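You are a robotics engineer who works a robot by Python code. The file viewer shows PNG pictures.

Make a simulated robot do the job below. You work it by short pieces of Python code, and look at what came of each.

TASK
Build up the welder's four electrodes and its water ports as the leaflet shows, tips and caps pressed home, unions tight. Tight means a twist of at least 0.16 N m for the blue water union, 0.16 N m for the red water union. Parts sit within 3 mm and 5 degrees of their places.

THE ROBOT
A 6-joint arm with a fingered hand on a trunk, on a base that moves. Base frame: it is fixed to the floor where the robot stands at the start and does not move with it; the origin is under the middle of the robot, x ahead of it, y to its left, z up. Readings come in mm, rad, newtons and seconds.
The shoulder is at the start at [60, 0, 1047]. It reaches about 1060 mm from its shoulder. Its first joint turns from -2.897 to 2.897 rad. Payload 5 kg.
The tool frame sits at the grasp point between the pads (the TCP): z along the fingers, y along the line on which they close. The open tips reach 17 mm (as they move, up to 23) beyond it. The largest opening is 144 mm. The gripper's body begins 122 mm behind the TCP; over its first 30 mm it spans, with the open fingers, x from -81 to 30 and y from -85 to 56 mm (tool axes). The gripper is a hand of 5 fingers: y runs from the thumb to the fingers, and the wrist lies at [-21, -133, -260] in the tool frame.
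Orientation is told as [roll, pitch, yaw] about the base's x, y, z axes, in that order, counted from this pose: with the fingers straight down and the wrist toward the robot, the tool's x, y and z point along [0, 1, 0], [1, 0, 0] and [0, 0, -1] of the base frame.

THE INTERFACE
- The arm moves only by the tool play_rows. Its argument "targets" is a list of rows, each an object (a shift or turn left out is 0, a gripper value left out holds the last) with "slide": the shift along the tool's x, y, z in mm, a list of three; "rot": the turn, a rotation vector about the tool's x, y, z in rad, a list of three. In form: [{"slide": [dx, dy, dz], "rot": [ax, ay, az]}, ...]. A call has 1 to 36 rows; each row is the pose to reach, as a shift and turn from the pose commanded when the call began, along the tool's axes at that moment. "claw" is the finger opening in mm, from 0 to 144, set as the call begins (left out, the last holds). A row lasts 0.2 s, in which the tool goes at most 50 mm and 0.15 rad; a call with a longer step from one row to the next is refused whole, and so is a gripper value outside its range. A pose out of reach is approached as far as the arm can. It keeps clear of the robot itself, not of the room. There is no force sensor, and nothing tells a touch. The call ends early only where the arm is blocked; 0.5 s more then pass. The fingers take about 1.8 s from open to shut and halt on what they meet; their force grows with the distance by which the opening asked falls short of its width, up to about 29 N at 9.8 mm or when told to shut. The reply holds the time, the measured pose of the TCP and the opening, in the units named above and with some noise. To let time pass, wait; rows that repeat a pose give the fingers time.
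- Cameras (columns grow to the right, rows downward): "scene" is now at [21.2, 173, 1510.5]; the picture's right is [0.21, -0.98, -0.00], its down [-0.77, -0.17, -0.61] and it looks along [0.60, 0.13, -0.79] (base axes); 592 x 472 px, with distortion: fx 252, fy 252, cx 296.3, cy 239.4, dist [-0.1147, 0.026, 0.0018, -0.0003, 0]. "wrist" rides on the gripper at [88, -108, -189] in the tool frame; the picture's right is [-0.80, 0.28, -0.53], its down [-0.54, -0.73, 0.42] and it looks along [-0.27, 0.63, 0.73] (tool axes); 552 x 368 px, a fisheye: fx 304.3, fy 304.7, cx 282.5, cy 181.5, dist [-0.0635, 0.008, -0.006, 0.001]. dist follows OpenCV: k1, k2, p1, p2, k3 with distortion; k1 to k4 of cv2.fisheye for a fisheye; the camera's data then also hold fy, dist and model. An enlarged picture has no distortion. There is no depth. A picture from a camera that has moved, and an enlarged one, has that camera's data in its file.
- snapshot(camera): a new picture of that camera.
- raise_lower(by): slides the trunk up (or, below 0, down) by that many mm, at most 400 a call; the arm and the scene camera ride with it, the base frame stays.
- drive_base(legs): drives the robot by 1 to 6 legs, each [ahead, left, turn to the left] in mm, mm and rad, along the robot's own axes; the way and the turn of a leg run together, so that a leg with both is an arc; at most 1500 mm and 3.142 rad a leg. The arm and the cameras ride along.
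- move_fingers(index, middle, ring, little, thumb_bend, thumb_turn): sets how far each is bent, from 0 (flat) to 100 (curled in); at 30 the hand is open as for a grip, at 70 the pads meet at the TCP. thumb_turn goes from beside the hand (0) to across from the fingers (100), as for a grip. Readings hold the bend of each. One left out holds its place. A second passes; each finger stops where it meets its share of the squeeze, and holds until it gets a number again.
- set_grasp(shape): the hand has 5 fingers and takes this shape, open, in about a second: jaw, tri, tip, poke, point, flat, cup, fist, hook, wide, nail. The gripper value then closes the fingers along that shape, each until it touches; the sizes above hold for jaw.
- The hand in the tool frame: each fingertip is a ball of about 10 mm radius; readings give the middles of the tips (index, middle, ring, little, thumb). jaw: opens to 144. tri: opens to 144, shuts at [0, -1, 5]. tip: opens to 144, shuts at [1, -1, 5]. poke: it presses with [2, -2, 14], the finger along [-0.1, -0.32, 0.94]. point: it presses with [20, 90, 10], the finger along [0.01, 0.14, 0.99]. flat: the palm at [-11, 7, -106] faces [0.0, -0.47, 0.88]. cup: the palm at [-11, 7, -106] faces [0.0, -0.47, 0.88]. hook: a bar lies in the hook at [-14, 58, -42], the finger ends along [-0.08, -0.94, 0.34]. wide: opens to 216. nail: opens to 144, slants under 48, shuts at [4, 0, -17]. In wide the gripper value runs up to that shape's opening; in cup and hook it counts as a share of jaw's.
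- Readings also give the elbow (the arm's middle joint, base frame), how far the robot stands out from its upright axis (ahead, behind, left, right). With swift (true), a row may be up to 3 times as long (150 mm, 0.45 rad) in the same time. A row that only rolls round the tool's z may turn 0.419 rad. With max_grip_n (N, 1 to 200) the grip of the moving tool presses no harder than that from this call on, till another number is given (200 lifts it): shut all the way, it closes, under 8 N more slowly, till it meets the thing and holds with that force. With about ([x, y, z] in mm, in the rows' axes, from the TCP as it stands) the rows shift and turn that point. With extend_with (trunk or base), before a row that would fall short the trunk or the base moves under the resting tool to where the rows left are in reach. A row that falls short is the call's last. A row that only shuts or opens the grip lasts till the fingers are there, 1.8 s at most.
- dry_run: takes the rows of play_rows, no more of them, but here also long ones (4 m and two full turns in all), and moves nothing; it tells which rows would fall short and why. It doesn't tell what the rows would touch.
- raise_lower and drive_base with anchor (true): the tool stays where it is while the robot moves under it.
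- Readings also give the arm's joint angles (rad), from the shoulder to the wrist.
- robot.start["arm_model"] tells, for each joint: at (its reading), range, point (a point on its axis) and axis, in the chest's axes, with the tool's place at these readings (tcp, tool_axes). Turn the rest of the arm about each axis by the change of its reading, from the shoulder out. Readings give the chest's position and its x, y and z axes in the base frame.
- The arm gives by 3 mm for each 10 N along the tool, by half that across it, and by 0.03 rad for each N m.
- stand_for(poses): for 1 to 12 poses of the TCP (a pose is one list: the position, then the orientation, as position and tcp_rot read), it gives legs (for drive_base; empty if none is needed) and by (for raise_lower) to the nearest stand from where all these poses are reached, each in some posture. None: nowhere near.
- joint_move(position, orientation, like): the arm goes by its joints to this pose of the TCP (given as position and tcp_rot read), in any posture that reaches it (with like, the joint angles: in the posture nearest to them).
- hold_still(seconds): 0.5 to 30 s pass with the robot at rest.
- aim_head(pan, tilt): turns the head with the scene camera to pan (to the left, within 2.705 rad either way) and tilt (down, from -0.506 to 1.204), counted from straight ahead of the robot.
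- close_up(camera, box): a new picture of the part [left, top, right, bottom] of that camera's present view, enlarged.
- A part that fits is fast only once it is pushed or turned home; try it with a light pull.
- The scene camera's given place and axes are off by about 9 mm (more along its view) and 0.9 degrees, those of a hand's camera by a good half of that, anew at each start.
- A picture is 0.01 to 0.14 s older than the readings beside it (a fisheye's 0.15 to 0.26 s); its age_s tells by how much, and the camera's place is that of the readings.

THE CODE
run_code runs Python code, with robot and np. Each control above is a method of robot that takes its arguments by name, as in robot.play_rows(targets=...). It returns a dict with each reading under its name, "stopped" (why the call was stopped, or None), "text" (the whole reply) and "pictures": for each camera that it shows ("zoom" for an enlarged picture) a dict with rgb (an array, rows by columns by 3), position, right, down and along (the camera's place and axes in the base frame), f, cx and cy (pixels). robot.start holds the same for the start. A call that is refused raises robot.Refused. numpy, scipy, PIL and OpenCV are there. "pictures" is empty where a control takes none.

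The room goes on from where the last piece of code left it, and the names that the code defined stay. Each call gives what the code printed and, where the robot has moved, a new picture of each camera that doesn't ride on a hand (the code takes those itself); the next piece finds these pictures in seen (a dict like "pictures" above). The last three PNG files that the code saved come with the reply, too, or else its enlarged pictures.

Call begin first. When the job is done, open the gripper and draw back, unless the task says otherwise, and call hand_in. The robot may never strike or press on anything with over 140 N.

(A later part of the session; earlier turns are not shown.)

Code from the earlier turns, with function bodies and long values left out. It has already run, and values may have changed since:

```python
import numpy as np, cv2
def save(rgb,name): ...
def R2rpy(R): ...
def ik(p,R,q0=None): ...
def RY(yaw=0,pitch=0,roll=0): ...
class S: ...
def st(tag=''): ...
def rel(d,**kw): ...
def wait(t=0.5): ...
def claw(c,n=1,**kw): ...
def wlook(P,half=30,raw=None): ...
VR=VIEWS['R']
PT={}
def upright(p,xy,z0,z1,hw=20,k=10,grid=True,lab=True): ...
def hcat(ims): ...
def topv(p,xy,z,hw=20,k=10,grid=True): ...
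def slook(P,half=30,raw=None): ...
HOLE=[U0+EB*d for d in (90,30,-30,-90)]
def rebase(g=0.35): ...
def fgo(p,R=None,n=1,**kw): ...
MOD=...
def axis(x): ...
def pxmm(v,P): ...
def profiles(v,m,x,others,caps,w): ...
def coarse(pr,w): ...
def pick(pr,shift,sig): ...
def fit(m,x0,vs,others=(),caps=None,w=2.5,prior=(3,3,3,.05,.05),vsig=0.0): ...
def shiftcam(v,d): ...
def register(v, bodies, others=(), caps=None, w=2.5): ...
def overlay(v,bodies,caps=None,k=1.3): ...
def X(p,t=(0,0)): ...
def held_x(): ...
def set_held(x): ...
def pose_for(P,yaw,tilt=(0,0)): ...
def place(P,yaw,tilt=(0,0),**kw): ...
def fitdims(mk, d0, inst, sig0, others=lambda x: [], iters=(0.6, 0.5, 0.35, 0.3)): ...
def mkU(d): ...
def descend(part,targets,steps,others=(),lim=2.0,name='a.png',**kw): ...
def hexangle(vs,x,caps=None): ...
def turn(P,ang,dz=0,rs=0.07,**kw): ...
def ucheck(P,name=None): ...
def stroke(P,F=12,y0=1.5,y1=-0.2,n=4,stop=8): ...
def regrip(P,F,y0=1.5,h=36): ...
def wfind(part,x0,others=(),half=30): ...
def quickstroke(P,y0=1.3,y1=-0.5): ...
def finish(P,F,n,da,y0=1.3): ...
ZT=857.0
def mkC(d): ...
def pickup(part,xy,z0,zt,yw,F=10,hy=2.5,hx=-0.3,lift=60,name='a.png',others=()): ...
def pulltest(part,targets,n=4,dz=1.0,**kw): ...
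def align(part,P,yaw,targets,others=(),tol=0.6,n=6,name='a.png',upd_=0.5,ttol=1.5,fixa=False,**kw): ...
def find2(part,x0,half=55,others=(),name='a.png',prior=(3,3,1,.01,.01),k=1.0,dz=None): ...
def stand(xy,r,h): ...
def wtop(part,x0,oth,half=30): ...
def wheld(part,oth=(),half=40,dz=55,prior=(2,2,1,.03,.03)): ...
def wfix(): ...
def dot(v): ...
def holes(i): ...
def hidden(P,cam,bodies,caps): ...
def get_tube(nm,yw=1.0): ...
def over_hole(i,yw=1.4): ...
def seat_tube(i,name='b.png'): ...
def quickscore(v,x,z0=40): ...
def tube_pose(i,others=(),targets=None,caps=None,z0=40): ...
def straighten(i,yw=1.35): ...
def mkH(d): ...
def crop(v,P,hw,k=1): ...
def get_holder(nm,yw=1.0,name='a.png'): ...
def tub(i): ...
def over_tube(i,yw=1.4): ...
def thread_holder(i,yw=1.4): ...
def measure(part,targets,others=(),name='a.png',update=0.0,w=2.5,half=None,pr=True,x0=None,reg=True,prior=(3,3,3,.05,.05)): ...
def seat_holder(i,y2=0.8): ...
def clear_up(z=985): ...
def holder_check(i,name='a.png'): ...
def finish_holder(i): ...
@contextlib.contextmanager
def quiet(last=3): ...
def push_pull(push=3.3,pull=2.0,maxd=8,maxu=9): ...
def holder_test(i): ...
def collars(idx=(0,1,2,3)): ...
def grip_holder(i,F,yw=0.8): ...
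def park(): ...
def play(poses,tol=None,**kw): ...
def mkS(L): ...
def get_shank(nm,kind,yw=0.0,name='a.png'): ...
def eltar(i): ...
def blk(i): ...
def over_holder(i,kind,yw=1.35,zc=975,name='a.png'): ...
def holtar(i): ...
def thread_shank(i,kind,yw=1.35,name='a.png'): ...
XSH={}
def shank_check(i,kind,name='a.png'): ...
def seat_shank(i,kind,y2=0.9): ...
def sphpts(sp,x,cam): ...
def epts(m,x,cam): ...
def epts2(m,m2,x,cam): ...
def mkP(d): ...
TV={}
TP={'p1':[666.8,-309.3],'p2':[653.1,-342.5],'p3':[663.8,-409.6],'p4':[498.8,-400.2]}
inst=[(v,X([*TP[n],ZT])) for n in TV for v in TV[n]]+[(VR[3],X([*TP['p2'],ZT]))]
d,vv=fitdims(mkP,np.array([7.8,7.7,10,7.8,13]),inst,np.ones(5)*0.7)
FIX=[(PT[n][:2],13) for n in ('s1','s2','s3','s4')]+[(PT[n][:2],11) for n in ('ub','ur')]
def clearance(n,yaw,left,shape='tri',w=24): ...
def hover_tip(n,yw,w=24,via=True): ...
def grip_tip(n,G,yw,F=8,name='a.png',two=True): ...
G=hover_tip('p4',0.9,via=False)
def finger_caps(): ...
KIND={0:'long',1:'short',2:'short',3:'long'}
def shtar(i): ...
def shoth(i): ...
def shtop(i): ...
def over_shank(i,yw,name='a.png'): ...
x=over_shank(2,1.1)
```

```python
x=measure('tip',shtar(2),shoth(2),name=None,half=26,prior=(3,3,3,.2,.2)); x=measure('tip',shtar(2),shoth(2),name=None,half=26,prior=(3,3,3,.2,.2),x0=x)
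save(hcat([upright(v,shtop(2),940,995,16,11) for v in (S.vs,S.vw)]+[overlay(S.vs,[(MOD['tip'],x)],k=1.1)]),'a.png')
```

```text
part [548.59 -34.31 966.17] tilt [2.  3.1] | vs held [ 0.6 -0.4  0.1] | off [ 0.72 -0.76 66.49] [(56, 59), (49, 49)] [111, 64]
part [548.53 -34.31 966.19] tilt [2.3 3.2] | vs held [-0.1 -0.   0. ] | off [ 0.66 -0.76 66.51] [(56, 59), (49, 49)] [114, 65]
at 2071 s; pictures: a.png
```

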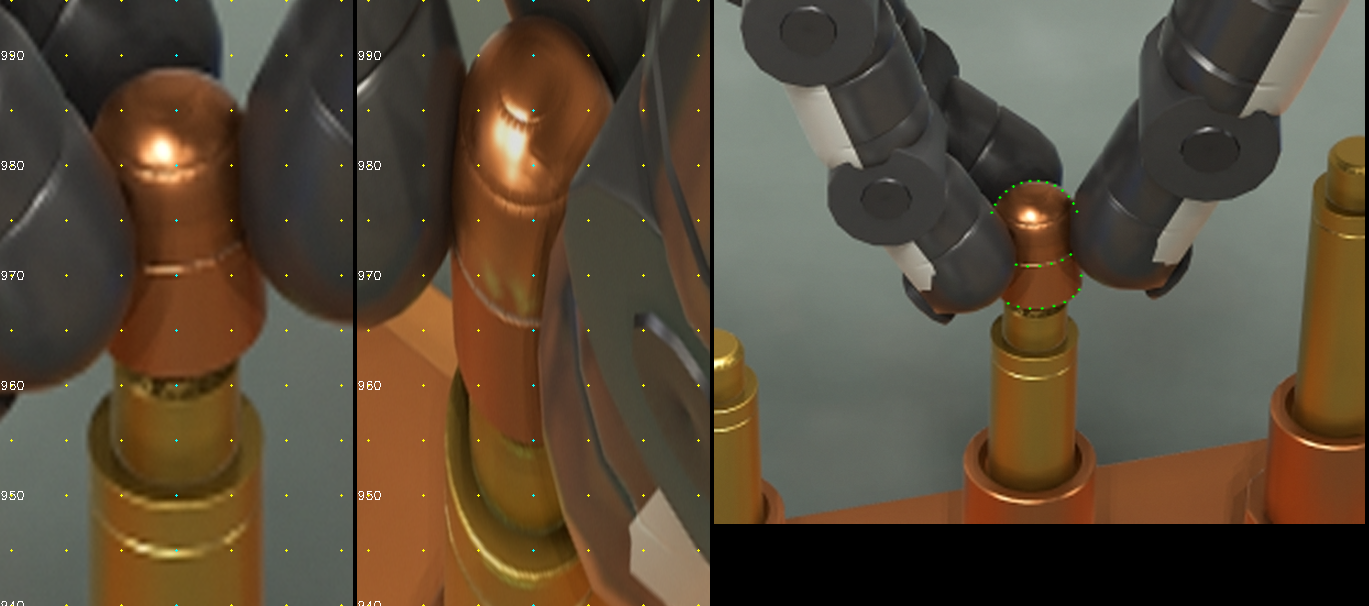

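```python
set_held(X(x[:3],x[3:]*0.85)); FREE=(3,3,3,.1,.1)
x=align('tip',shtop(2)+[0,0,3],1.1,shtar(2),shoth(2),half=30,tol=0.5,fixa=True,name=None,prior=FREE,n=8)
x=descend('tip',shtar(2),[2.5,2,2,1.5,1.5,1.5,1.5,1.5,1.5],shoth(2),lim=4.5,half=30,prior=FREE)
```

```text
part [547.54 -33.62 965.52] tilt [0.1 0.5] | vs held [-1.  -0.9 -0.8] | off [-0.33 -0.07 65.84] [(54, 58), (54, 54)] [112, 66]
part [547.54 -33.61 965.61] tilt [0.1 0.5] | vs held [-0.5 -0.4 -0.3] | off [-0.33 -0.06 65.93] [(55, 58), (54, 54)] [109, 66]
part [546.91 -33.86 966.55] tilt [ 2.  -0.1] | vs held [1.7 1.6 0.4] | off [-0.97 -0.31 66.86] [(69, 71), (39, 39)] [107, 57]
part [548.06 -33.83 967.14] tilt [ 1.7 -0.5] | vs held [-0.5  0.7 -2.5] | off [ 0.19 -0.29 67.45] [(66, 66), (45, 45)] [116, 79]
 p [547.52 -36.5  987.8 ] rpy [-0.01  -0.06   1.107] | p-cmd [ 0.46 -0.72  3.18] dR [ 0.004 -0.002  0.007] | w 6.5 ft [12.3 13.3  6.4] [  0.4 -15.8   3.8] z0 917.7 
off [ 0.   0.3 64.9] tilt [ 1.7 -0.5] lag -0.1 arm [-0.1  0.7  0.2] in hand [ 0.1  1.  17.8] 56 46
off [ 0.  -0.2 63.6] tilt [ 0.3 -0.3] lag 0.6 arm [ 0.5 -0.4  0.3] in hand [ 0.9  1.3 17.3] 59 51
off [ 0.5 -0.1 62. ] tilt [ 1.1 -0.3] lag 1.1 arm [2.6 0.3 1.5] in hand [ 2.2  0.1 17.9] 56 50
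off [ 0.4 -0.1 61.7] tilt [ 0.6 -0. ] lag 2.2 arm [0.8 0.1 3.1] in hand [ 0.8  0.8 18.4] 56 50
off [ 0.6  0.1 61.1] tilt [0.7 0. ] lag 3.2 arm [ 2.1 -0.6  3. ] in hand [ 2.1  1.2 17.4] 55 49
off [-0.1  0.1 60.8] tilt [0.1 2.1] lag 4.3 arm [2.  0.1 3. ] in hand [ 2.3  0.5 16.1] 56 51
off [ 0.5  0.  60.2] tilt [1.1 1.2] lag 5.3 arm [ 1.9 -0.2  4.9] in hand [ 1.7  0.9 17.2] 53 42
at 2084 s; pictures: scene, a.png
```

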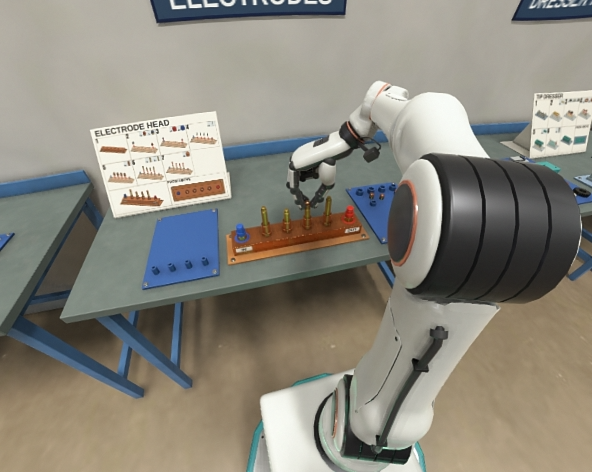

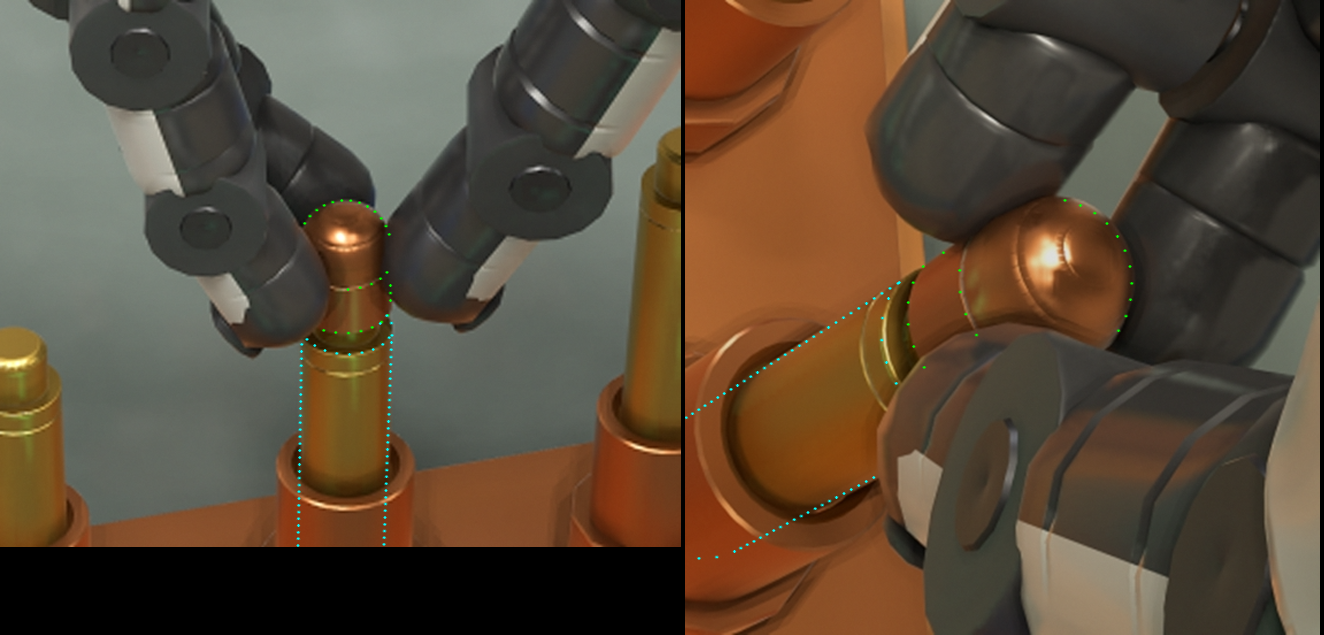

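```python
S.tol=14; claw(0,max_grip_n=18); wait(0.7); x=measure('tip',shtar(2),shoth(2),x0=S.x,name=None,half=30,prior=FREE); print(S.ft[[0,1,4]].tolist())
for k in range(6):
    x=descend('tip',shtar(2),[1.3],shoth(2),lim=9,half=30,prior=FREE)
    if x[2]-XSH[2][2]<56.2 or (S.p-S.cp)[2]>8.5 or (S.R.T@(x[:3]-S.p))[2]<13: break
```

```text
part [547.75 -33.56 960.33] tilt [0.5 2.5] | vs held [-0.7 -0.1  0.4] | off [-0.12 -0.02 60.64] [(44, 45), (38, 38)] [89, 61]
[[13.0, 11.1, 6.4], [-13.0, 7.6, 5.2], [0.0, -13.6, 2.7]]
off [ 0.5 -0.  59.7] tilt [0.9 2.8] lag 0.3 arm [ 1.8 -0.5  5.9] in hand [ 1.8  1.2 17.4] 44 33
off [-0.3 -0.1 60.1] tilt [0.6 2.8] lag 1.7 arm [1.5 0.7 5.4] in hand [ 1.7 -0.1 15.1] 45 39
off [ 1.8  0.1 56.8] tilt [ 8.3 -1.7] lag -2.0 arm [ 1.4 -0.7  8. ] in hand [ 0.5  2.  19.9] 34 21
off [-0.7 -0.4 56.7] tilt [5.3 2.2] lag 1.2 arm [ 1.1 -0.8  4.8] in hand [ 2.1  1.  15.4] 43 37
off [-1.2 -0.9 57. ] tilt [1.9 2.8] lag 1.7 arm [2.3 0.1 5.6] in hand [ 3.1 -0.9 14.4] 41 37
off [ 0.9  0.5 55.6] tilt [3.8 0.3] lag -0.1 arm [1.8 1.6 6.7] in hand [ 0.8 -0.  15.8] 42 25
at 2092 s; pictures: scene, a.png
```

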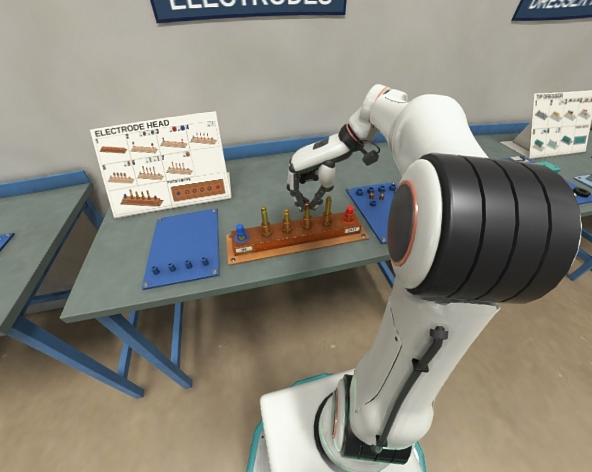

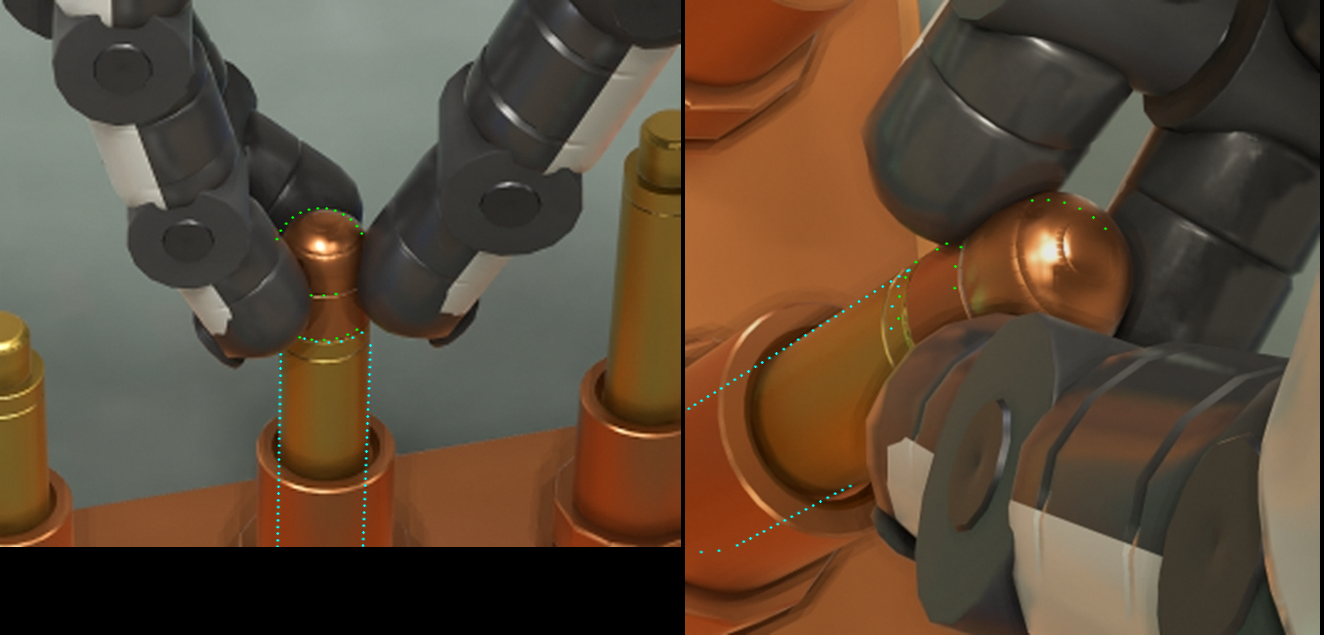

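```python
def sview(i,z0=915,z1=1005,k=6,hw=14): return upright(slook(np.array([*HOLE[i][:2],(z0+z1)/2]),42),shtop(i),z0,z1,hw,k)
rel([0,0,-2],step=1); wait(); st('pressed'); ims=[sview(2)]
rel([0,0,(S.p-S.cp)[2]-0.5],step=1.5); wait(); z0=S.p[2]; rel([0,0,5],step=1); wait(); st('pulled %.1f'%(S.p[2]-z0)); ims.append(sview(2))
rel([0,0,-9],step=1); wait(); st('back'); rel([0,0,3],step=1); claw(22); wait(0.7); clear_up(1030); S.tol=8; fgo([*(HOLE[2][:2]+[35,-15]),1030],1.3,step=15); ims+=[sview(2),sview(1)]
save(hcat(ims),'a.png')
```

```text
pressed p [549.01 -34.76 969.5 ] rpy [-0.013 -0.064  1.106] | p-cmd [1.95 1.01 7.18] dR [ 0.006 -0.006  0.006] | w 5.0 ft [11.4 11.8  6.9] [  1.2 -13.6   3.5] z0 918.5 
pulled 1.8 p [549.18 -35.55 972.2 ] rpy [-0.007 -0.062  1.108] | p-cmd [ 2.12  0.23 -1.8 ] dR [0.007 0.    0.008] | w 3.6 ft [11.4 11.8  6.9] [  1.2 -13.6   3.5] z0 918.4 
back p [548.32 -36.96 969.9 ] rpy [-0.011 -0.063  1.106] | p-cmd [ 1.26 -1.18  4.9 ] dR [ 0.006 -0.004  0.006] | w 4.0 ft [11.4 11.8  6.9] [  1.2 -13.6   3.5] z0 918.5
at 2106 s; pictures: scene, a.png
```

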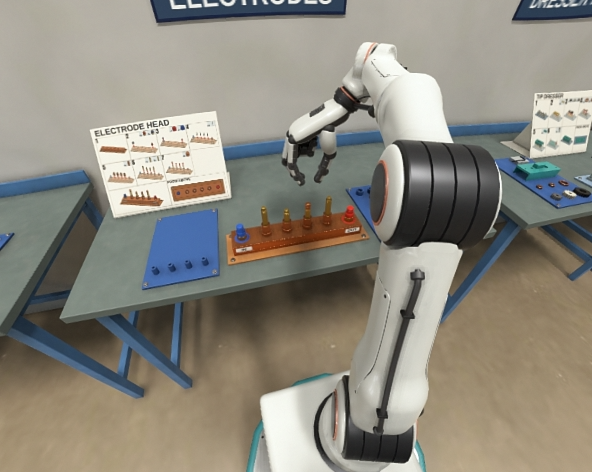

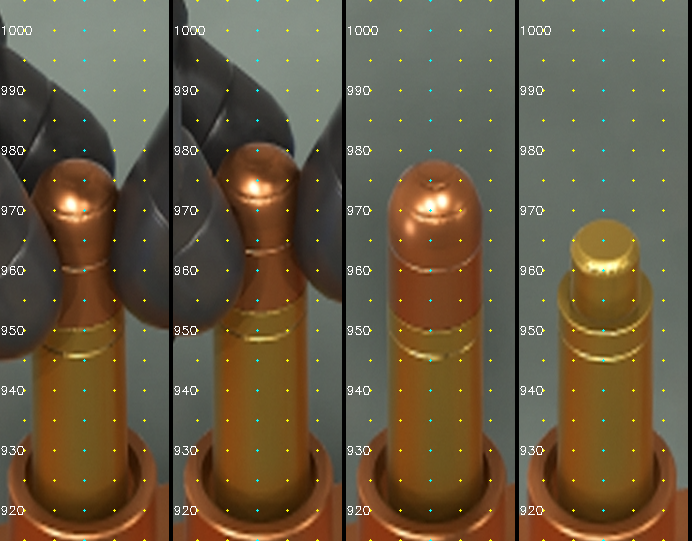

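```python
print([(y,round(clearance('p3',np.radians(y),['p1','p2'],'tri',20),1)) for y in range(-115,-84,5)])
yw=np.radians(-100); G=hover_tip('p3',yw,w=20); st(); print(S.q,TP['p3'])
def foot_overlay(G,yw,half=45):
    v=wlook(np.array([*G[:2],870]),half); im=topv(v,G[:2],873,45,6,grid=False); R=RY(yw)
    for i in (0,1,4):
        c=(R@S.ft[i])[:2]; cv2.circle(im,(int((45-c[1])*6),int((45-c[0])*6)),60,(0,255,0),1)
    return im
save(foot_overlay(G,yw,55),'a.png')
```

```text
[(-115, np.float64(5.5)), (-110, np.float64(6.5)), (-105, np.float64(7.8)), (-100, np.float64(6.6)), (-95, np.float64(4.7)), (-90, np.float64(2.7)), (-85, np.float64(0.8))]
wrist finds tip [ 661.8 -408.8  857. ] d [-2.   0.8] [(66, 66)]
 p [ 663.37 -409.33  896.3 ] rpy [ 0.001  0.004 -1.744] | p-cmd [ 0.3  -1.63 -1.  ] dR [ 0.004 -0.002  0.001] | w 18.6 ft [12.2 20.8  6.3] [ -0.1 -22.2   4.7] z0 917.2 
[ 0.429  0.677  0.     1.012 -1.107  1.574  0.976] [np.float64(662.8115905601597), np.float64(-409.18350718870545)]
at 2120 s; pictures: scene, a.png
```

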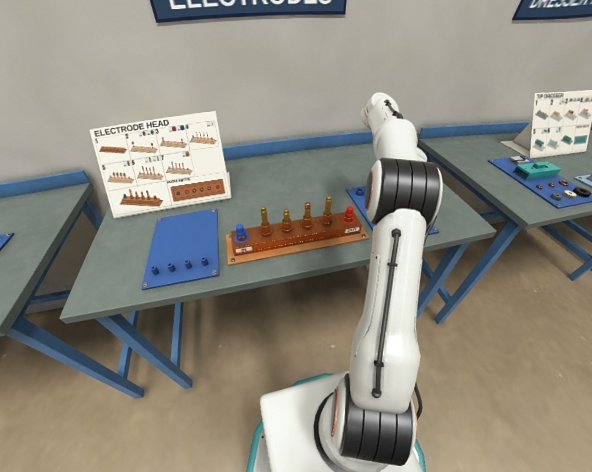

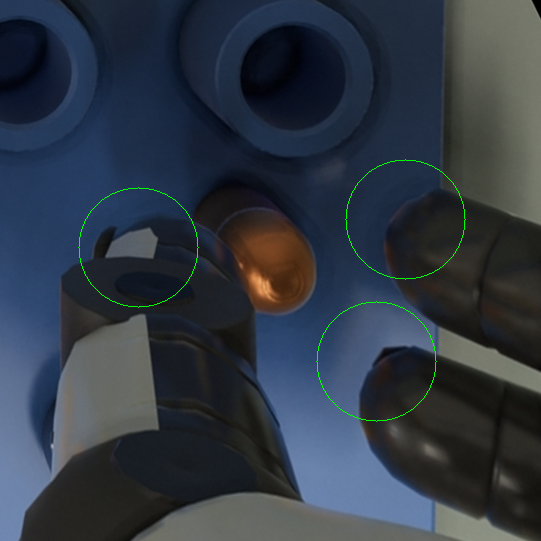

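```python
x=grip_tip('p3',G,yw,name='b.png',two=False); set_held(x); S.ha=np.array([0,0,-1.])
def over_shank(i,yw,name='a.png'):
    rel([0,0,20],step=4); rel([0,0,960-held_x()[2]],step=15); top=shtop(i)
    place([620,-300,990],min(0.3,R2rpy(S.cR)[2]+1.0),step=20,rs=0.1)
    place([590,-230,1015],0.5,step=20,rs=0.1); place([*top[:2],1015],1.3,step=20,rs=0.08); rebase()
    place(top+[0,0,14],1.3,step=8); rebase(); tl=[]
    x=measure('tip',shtar(i),shoth(i),update=0.8,name=None,half=34,w=3.5,prior=(3,3,3,.03,.03))
    x=measure('tip',shtar(i),shoth(i),name=None,half=32,prior=FREE); set_held(X(x[:3],np.clip(x[3:]*0.8,-.09,.09))); print(S.hp,S.ha)
    place(top+[0,0,12],yw,step=8,rs=0.04); rebase()
    return align('tip',top+[0,0,3],yw,shtar(i),shoth(i),half=30,tol=0.5,fixa=True,name=name,prior=FREE,n=8)
x=over_shank(1,0.95)
```

```text
10 up p [ 663.99 -408.69  885.2 ] rpy [ 0.001  0.004 -1.744] | p-cmd [ 0.46 -0.49 -0.05] dR [ 0.002 -0.001  0.001] | w 18.6 ft [12.2 20.8  6.3] [ -0.1 -22.2   4.7] z0 917.2 
4 up p [ 663.78 -407.36  878.  ] rpy [-0.002 -0.005 -1.742] | p-cmd [ 0.71  0.34 -1.3 ] dR [-0.005  0.003  0.003] | w 18.6 ft [12.2 20.8  6.3] [ -0.1 -22.2   4.7] z0 917.2 
at grip p [ 663.06 -407.66  874.7 ] rpy [ 0.    -0.003 -1.742] | p-cmd [-0.02  0.04 -0.6 ] dR [-0.003  0.001  0.003] | w 21.3 ft [12.2 20.8  6.3] [ -0.3 -22.9   3.9] z0 917.2 
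wrist finds tip [ 661.4 -409.   857. ] d [-1.4  0.2] [(97, 98)]
tip in tool [-1.4  1.6 17.7]
closed w 6.0 [[13.1, 10.0, 5.7], [-12.0, 12.4, 5.4], [0.0, -14.3, 3.6]]
in tool: bottom [-1.4 -0.4 17.5] top [-1.6 -0.2 -3.5] w 6.0 [[13.1, 10.0, 5.7], [0.0, -14.3, 3.6]] [(48, 48)]
part [550.68  28.28 975.15] tilt [1.3 1.4] | vs held [ 2.5  2.3 -0.7] | off [ 1.79  2.1  75.3 ] [(41, 42), (48, 49)] [126, 90]
part [550.67  28.25 974.99] tilt [1.9 2.2] | vs held [ 0.5  0.4 -0.3] | off [ 1.78  2.07 75.14] [(42, 44), (45, 47)] [130, 91]
[-3.177  2.382 18.316] [-0.021  0.035 -0.999]
part [546.48  27.24 966.81] tilt [3.4 1. ] | vs held [-1.2  0.7 -0.3] | off [-2.41  1.06 66.95] [(44, 45), (31, 31)] [110, 61]
part [546.77  25.73 967.87] tilt [1.  1.5] | vs held [-2.   0.2  2.5] | off [-2.13 -0.44 68.02] [(43, 45), (36, 36)] [107, 65]
part [548.33  26.15 967.23] tilt [1.9 1.6] | vs held [-1.7  0.1 -0.9] | off [-0.57 -0.03 67.38] [(46, 47), (39, 39)] [118, 73]
part [548.98  25.7  966.38] tilt [1.6 0.4] | vs held [1.  0.2 0.5] | off [ 0.09 -0.48 66.53] [(44, 46), (40, 40)] [107, 64]
 p [545.81  24.57 983.4 ] rpy [-0.02  -0.036  0.952] | p-cmd [-0.78 -0.2  -0.76] dR [0.001 0.    0.002] | w 5.0 ft [13.1 10.   5.7] [ -0.4 -14.4   3.8] z0 917.2
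at 2150 s; pictures: scene, b.png, a.png
```

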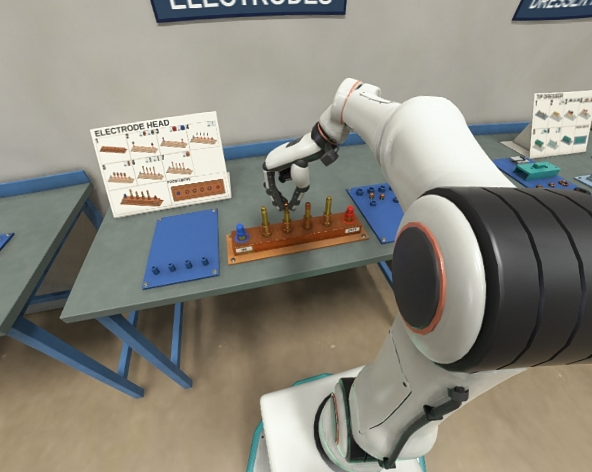

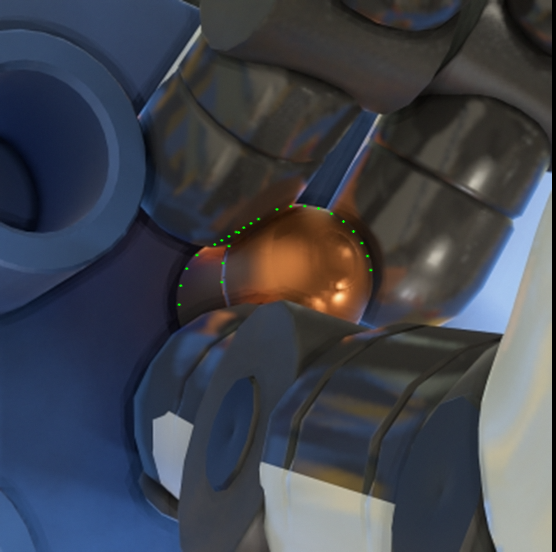

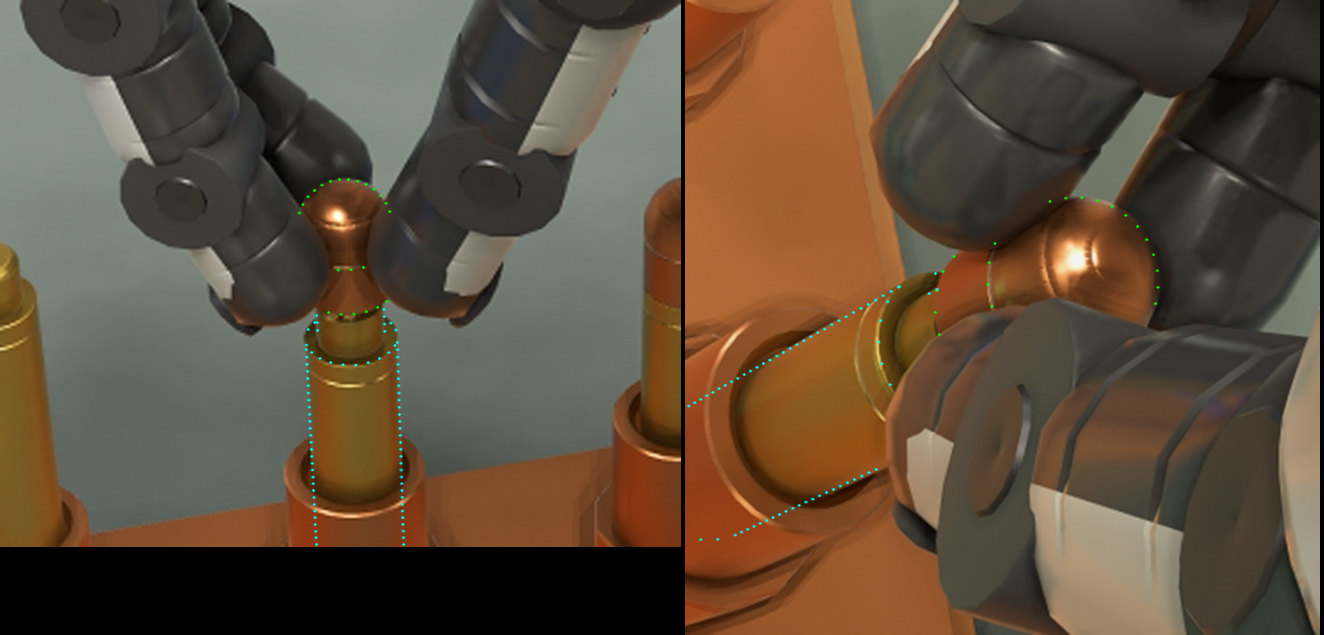

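```python
x=descend('tip',shtar(1),[2.5,2,1.5,1.5,1.5,1.5],shoth(1),lim=3.3,half=30,prior=FREE)
```

```text
off [ 3.6  0.3 61.9] tilt [ 1.7 -1.5] lag -2.2 arm [ 0.4  1.3 -0.3] in hand [-3.9  2.8 19.9] 27 39
off [-0.8 -1.  62.9] tilt [6.3 3.4] lag 0.9 arm [-1.8  1.3  1.3] in hand [-2.8  0.5 18.3] 47 42
off [-0.9 -1.3 62.2] tilt [7.7 4.7] lag 1.7 arm [-1.3  1.3  0.9] in hand [-2.6 -0.  17.1] 42 44
off [ 2.4 -0.2 59.9] tilt [6.2 1.1] lag 0.8 arm [-0.2  1.   3.2] in hand [-3.4  2.3 20.4] 26 38
off [-0.7 -0.4 61.3] tilt [6.5 0.9] lag 3.8 arm [0.9 0.3 2.7] in hand [ 0.1  0.4 16.8] 44 39
at 2156 s; pictures: scene, a.png
```

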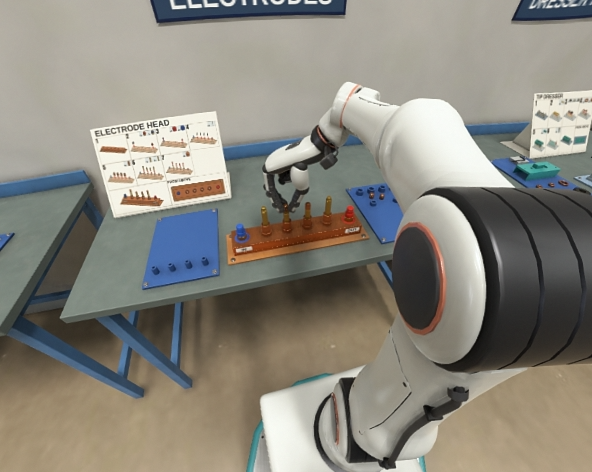

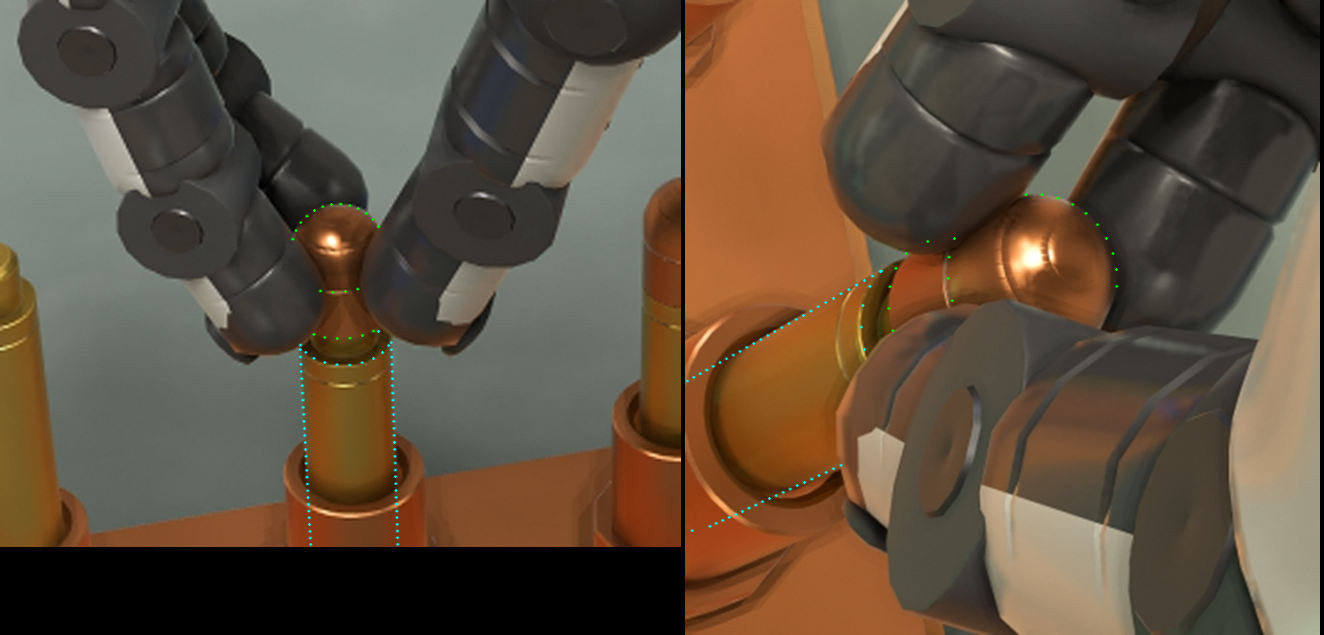

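```python
def press_tip(i,name='a.png'):
    S.tol=14; ims=[sview(i,shtop(i)[2]-45,shtop(i)[2]+35)]; zv=lambda:sview(i,shtop(i)[2]-45,shtop(i)[2]+35)
    rel([0,0,-1.2],step=1.2); wait(); claw(0,max_grip_n=18); wait(0.7); z0=S.p[2]; log=[]
    for k in range(11):
        rel([0,0,-1.3],step=1.3); wait(); lag=(S.p-S.cp)[2]; log.append('%.1f/%.1f'%(S.p[2]-z0,lag))
        if (lag>7.2 and S.p[2]-z0<-5.5) or lag>9 or S.p[2]-z0<-8.5: break
    print('sink/lag',log); ims.append(zv()); save(hcat(ims),name); return ims
def release_tip(i,ims,name='a.png'):
    zv=lambda:sview(i,shtop(i)[2]-45,shtop(i)[2]+35)
    rel([0,0,(S.p-S.cp)[2]-0.5],step=1.5); wait(); z0=S.p[2]; rel([0,0,4.5],step=1); wait(); print('pulled %.1f'%(S.p[2]-z0),(S.p-S.cp).round(1)); ims.append(zv())
    rel([0,0,-8.5],step=1); wait(); rel([0,0,3],step=1); claw(22); wait(0.7); clear_up(1040); S.tol=8; fgo([*(HOLE[i][:2]+[35,-15]),1040],1.3,step=15); ims.append(zv()); save(hcat(ims),name)
ims=press_tip(1)
```

```text
sink/lag ['0.1/4.5', '-0.4/5.3', '-0.9/6.1', '-1.1/7.2', '-5.5/4.1', '-5.7/5.2', '-5.9/6.3', '-5.9/7.6']
at 2166 s; pictures: scene, a.png
```

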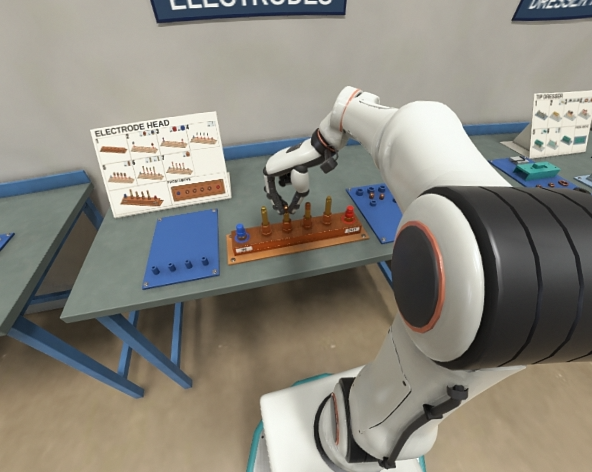

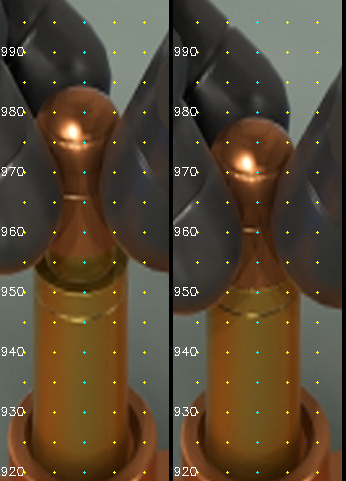

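```python
release_tip(1,ims,'b.png')
print([(y,round(clearance('p2',np.radians(y),['p1'],'tri',18),1)) for y in range(-45,-14,3)])
yw=np.radians(-30); G=hover_tip('p2',yw,w=18); st(); print(S.q,TP['p2'],S.ft[[0,1,4]].tolist()); save(foot_overlay(G,yw,55),'a.png')
```

```text
pulled 2.6 [-0.4  1.1 -0.5]
[(-45, np.float64(1.3)), (-42, np.float64(1.9)), (-39, np.float64(2.7)), (-36, np.float64(3.5)), (-33, np.float64(4.5)), (-30, np.float64(5.0)), (-27, np.float64(4.0)), (-24, np.float64(3.0)), (-21, np.float64(2.1)), (-18, np.float64(1.3)), (-15, np.float64(0.6))]
wrist finds tip [ 650.8 -341.1  857. ] d [-2.3  1.4] [(69, 69)]
 p [ 650.22 -340.61  897.5 ] rpy [ 0.    -0.002 -0.526] | p-cmd [-0.45  0.45  0.2 ] dR [-0.001 -0.002 -0.002] | w 18.9 ft [11.9 19.6  6. ] [  0.  -20.2   3.6] z0 917.2 
[ 0.565  0.314  0.     1.557 -0.148  0.724 -0.248] [np.float64(651.9686542312053), np.float64(-341.80544470151034)] [[11.9, 19.6, 6.0], [-12.2, 19.1, 4.3], [0.0, -20.2, 3.6]]
at 2191 s; pictures: scene, b.png, a.png
```

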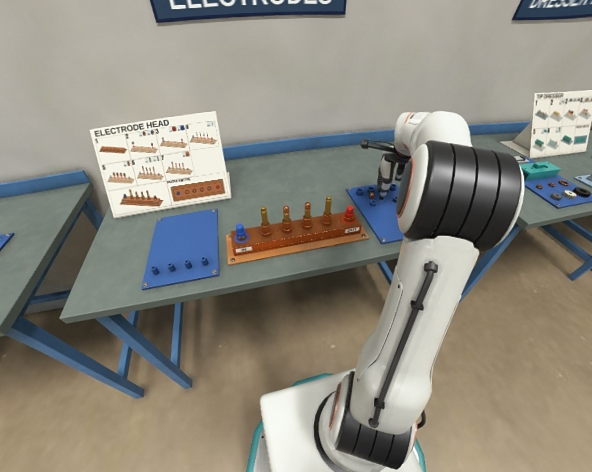

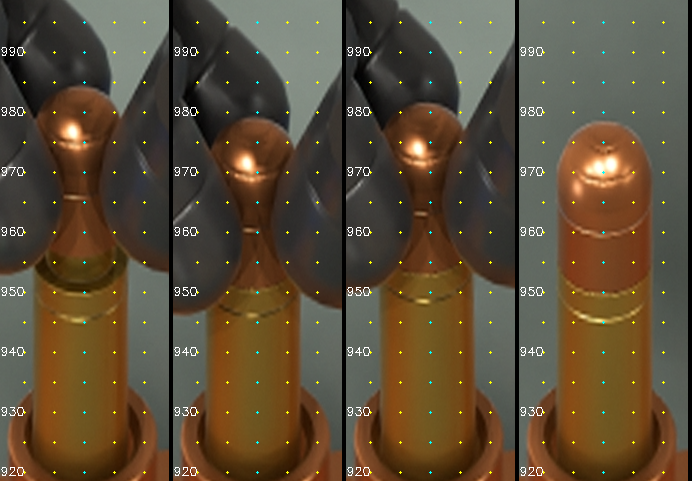

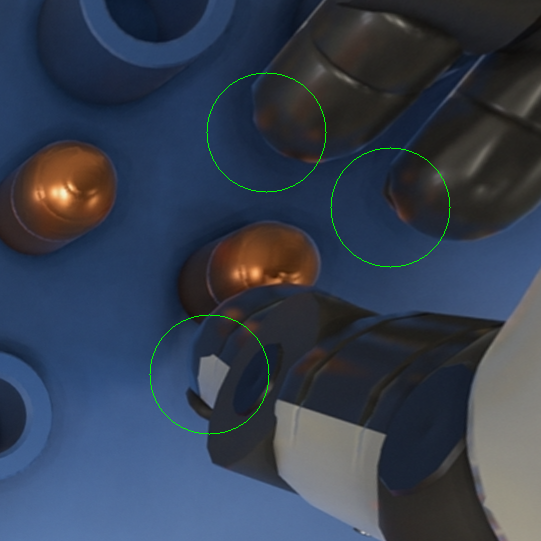

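```python
x=grip_tip('p2',G,yw,name='b.png',two=False); set_held(x); S.ha=np.array([0,0,-1.])
x=over_shank(0,1.35)
```

```text
10 up p [ 651.88 -341.34  884.6 ] rpy [ 0.    -0.002 -0.526] | p-cmd [ 0.6  -0.14 -0.35] dR [-0.001 -0.001 -0.001] | w 18.9 ft [11.9 19.6  6. ] [  0.  -20.2   3.6] z0 917.2 
4 up p [ 649.95 -341.47  880.1 ] rpy [ 0.    -0.002 -0.526] | p-cmd [-0.72 -0.41  0.8 ] dR [-0.001 -0.002 -0.002] | w 18.9 ft [11.9 19.6  6. ] [  0.  -20.2   3.6] z0 917.2 
at grip p [ 651.08 -341.19  876.8 ] rpy [-0.001 -0.007 -0.526] | p-cmd [ 0.41 -0.14  1.5 ] dR [-0.004 -0.006 -0.002] | w 18.6 ft [11.9 19.6  6. ] [  0.  -20.2   3.6] z0 917.2 
wrist finds tip [ 651.8 -342.5  857. ] d [-0.2 -0.7] [(71, 71)]
tip in tool [-0.8  1.1 19.8]
closed w 7.5 [[12.5, 11.2, 4.8], [-11.6, 12.1, 4.8], [0.2, -15.3, 4.0]]
in tool: bottom [-0.3 -0.3 17.1] top [-0.4 -0.2 -3.9] w 7.5 [[12.5, 11.2, 4.8], [0.2, -15.3, 4.0]] [(49, 49)]
part [551.38  86.5  996.22] tilt [1.3 1.2] | vs held [ 2.2  1.6 -1.6] | off [ 1.17  0.21 96.51] [(43, 45), (24, 24)] [151, 139]
part [551.03  86.26 996.42] tilt [1.9 2. ] | vs held [ 0.1  0.1 -0.1] | off [ 0.83 -0.03 96.72] [(44, 47), (27, 27)] [146, 140]
[-1.753  1.545 18.474] [-0.02   0.03  -0.999]
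part [549.52  86.13 985.27] tilt [ 0.9 -0.7] | vs held [-1.4 -0.1 -0. ] | off [-0.69 -0.15 85.56] [(43, 44), (25, 26)] [135, 109]
part [550.55  85.91 986.38] tilt [-0.1 -0.6] | vs held [-0.2  0.3 -0.3] | off [ 0.34 -0.38 86.68] [(41, 44), (23, 23)] [138, 108]
 p [ 548.81   83.97 1005.1 ] rpy [-0.022 -0.038  1.349] | p-cmd [ 0.42 -0.59  0.19] dR [ 0.007 -0.004 -0.001] | w 5.2 ft [11.6  9.6  5.5] [  0.1 -15.6   3.4] z0 916.9
at 2217 s; pictures: scene, b.png, a.png
```

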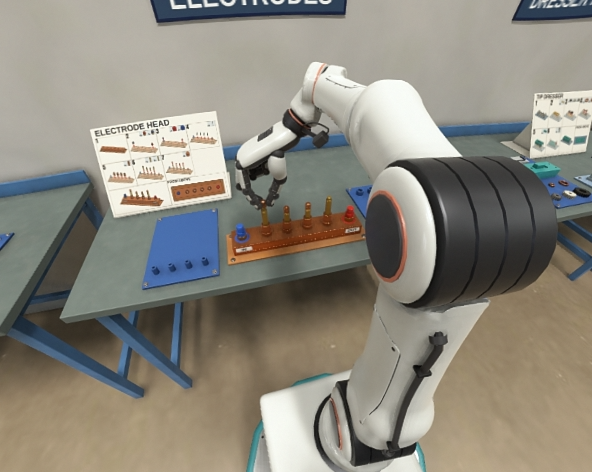

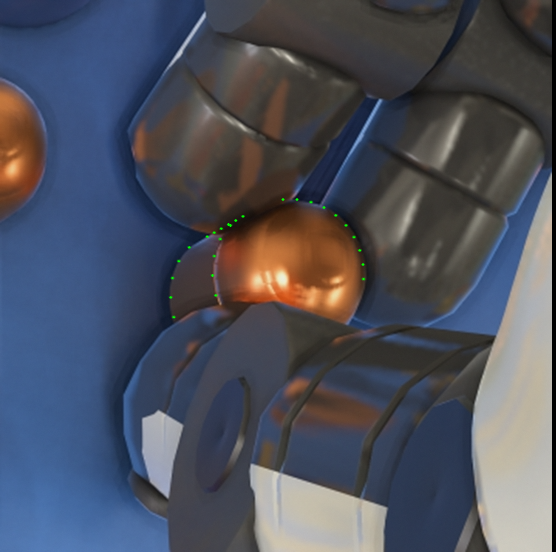

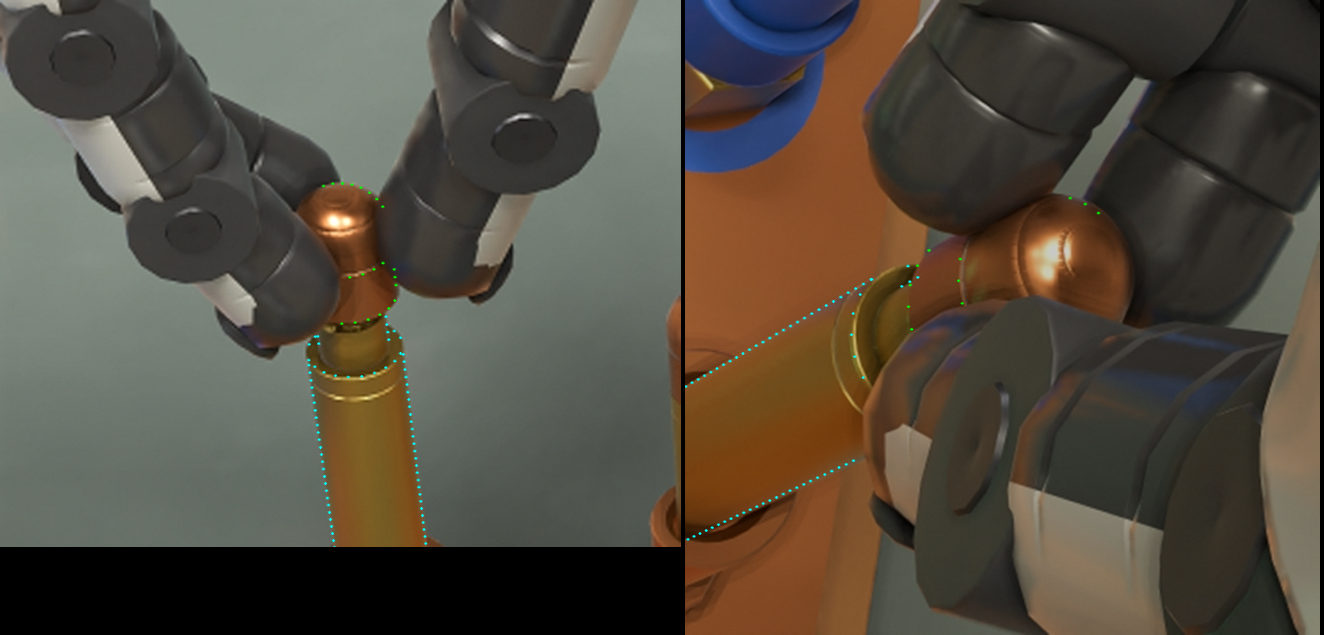

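```python
x=descend('tip',shtar(0),[2.5,2,1.5,1.5,1.5,1.5],shoth(0),lim=3.3,half=30,prior=FREE)
```

```text
off [ 0.2  0.8 84.9] tilt [ 0.6 -1.7] lag 0.7 arm [1.7 0.9 1.3] in hand [ 0.5  0.9 19.2] 44 27
off [-0.3  0.3 84.2] tilt [ 0.1 -1.2] lag 2.1 arm [-0.5  0.3  1.9] in hand [-1.1  1.4 18.4] 39 23
off [-0.4  0.4 82.9] tilt [-0.4  0.2] lag 2.3 arm [0.5 2.4 1.3] in hand [-0.5 -0.8 17.5] 45 54
off [ 0.2  0.4 82.2] tilt [ 1.2 -1.4] lag 3.0 arm [-0.7  0.6  2.2] in hand [-1.9  1.4 17.8] 43 45
off [ 1.5  0.9 79.7] tilt [ 5.  -1.6] lag 2.1 arm [0.6 0.5 2.1] in hand [-1.8  2.  18.7] 36 18
off [-0.3  0.3 81.2] tilt [2.5 1.3] lag 5.0 arm [-1.1  1.5  3.6] in hand [-2.1  0.5 17.2] 39 31
at 2224 s; pictures: scene, a.png
```

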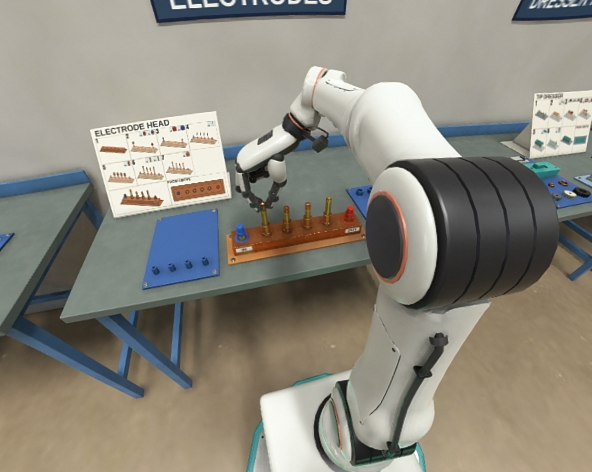

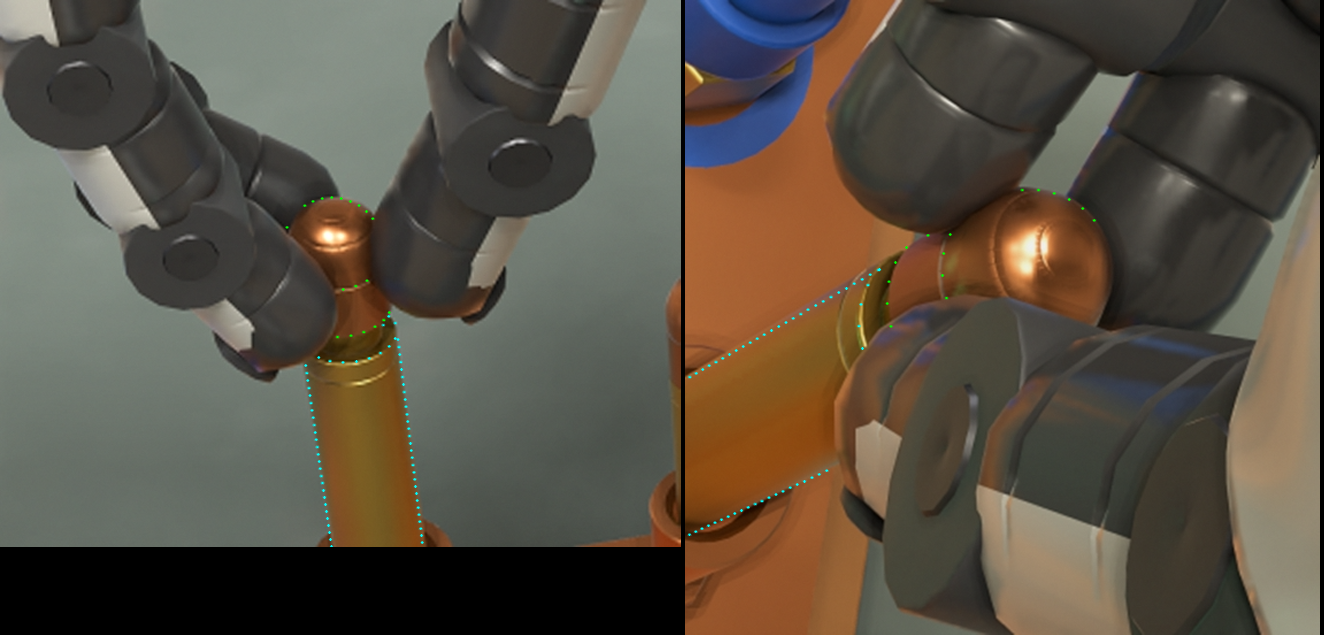

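```python
ims=press_tip(0)
```

```text
sink/lag ['-0.9/4.6', '-1.0/5.8', '-1.3/6.8', '-2.7/6.7', '-5.3/5.4', '-5.8/6.2', '-6.3/7.0', '-6.7/7.9']
at 2235 s; pictures: scene, a.png
```

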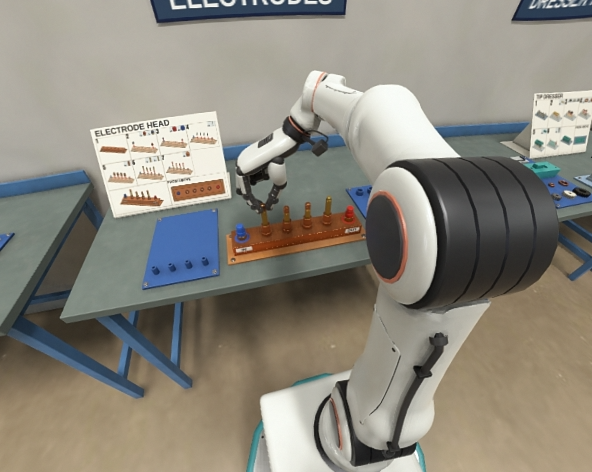

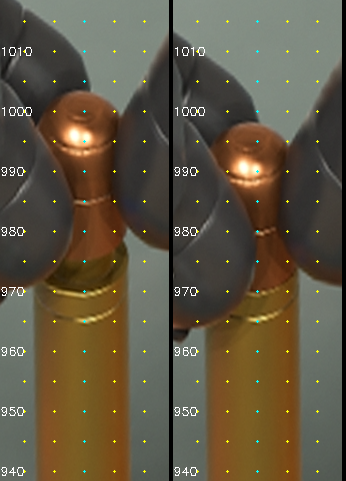

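```python
release_tip(0,ims,'b.png')
cl=[(y,round(float(clearance('p1',np.radians(y),[],'tri',18)),1)) for y in range(-115,-88,2)]; print(cl)
yw=np.radians(max(cl,key=lambda c:c[1])[0]); G=hover_tip('p1',yw,w=18); st(); print(S.q,TP['p1'],S.ft[[0,1,4]].tolist()); save(foot_overlay(G,yw,60),'a.png')
```

```text
pulled 2.4 [ 0.5  1.4 -0.2]
[(-115, -0.4), (-113, 0.2), (-111, 0.8), (-109, 1.4), (-107, 2.0), (-105, 1.4), (-103, 0.6), (-101, -0.1), (-99, -0.9), (-97, -1.6), (-95, -2.3), (-93, -3.1), (-91, -3.8), (-89, -4.5)]
wrist finds tip [ 665.7 -307.6  857. ] d [-1.1  1.7] [(66, 66)]
 p [ 665.63 -307.28  897.8 ] rpy [-0.002 -0.004 -1.868] | p-cmd [-1.04 -0.25  0.5 ] dR [-0.003  0.003 -0.001] | w 17.7 ft [13.3 19.5  6.2] [  0.2 -20.3   3.7] z0 917.7 
[ 0.276  0.62   0.     1.105 -1.197  1.761  1.14 ] [np.float64(666.234406243391), np.float64(-308.46516610245885)] [[13.3, 19.5, 6.2], [-12.8, 19.9, 6.4], [0.2, -20.3, 3.7]]
at 2263 s; pictures: scene, b.png, a.png
```

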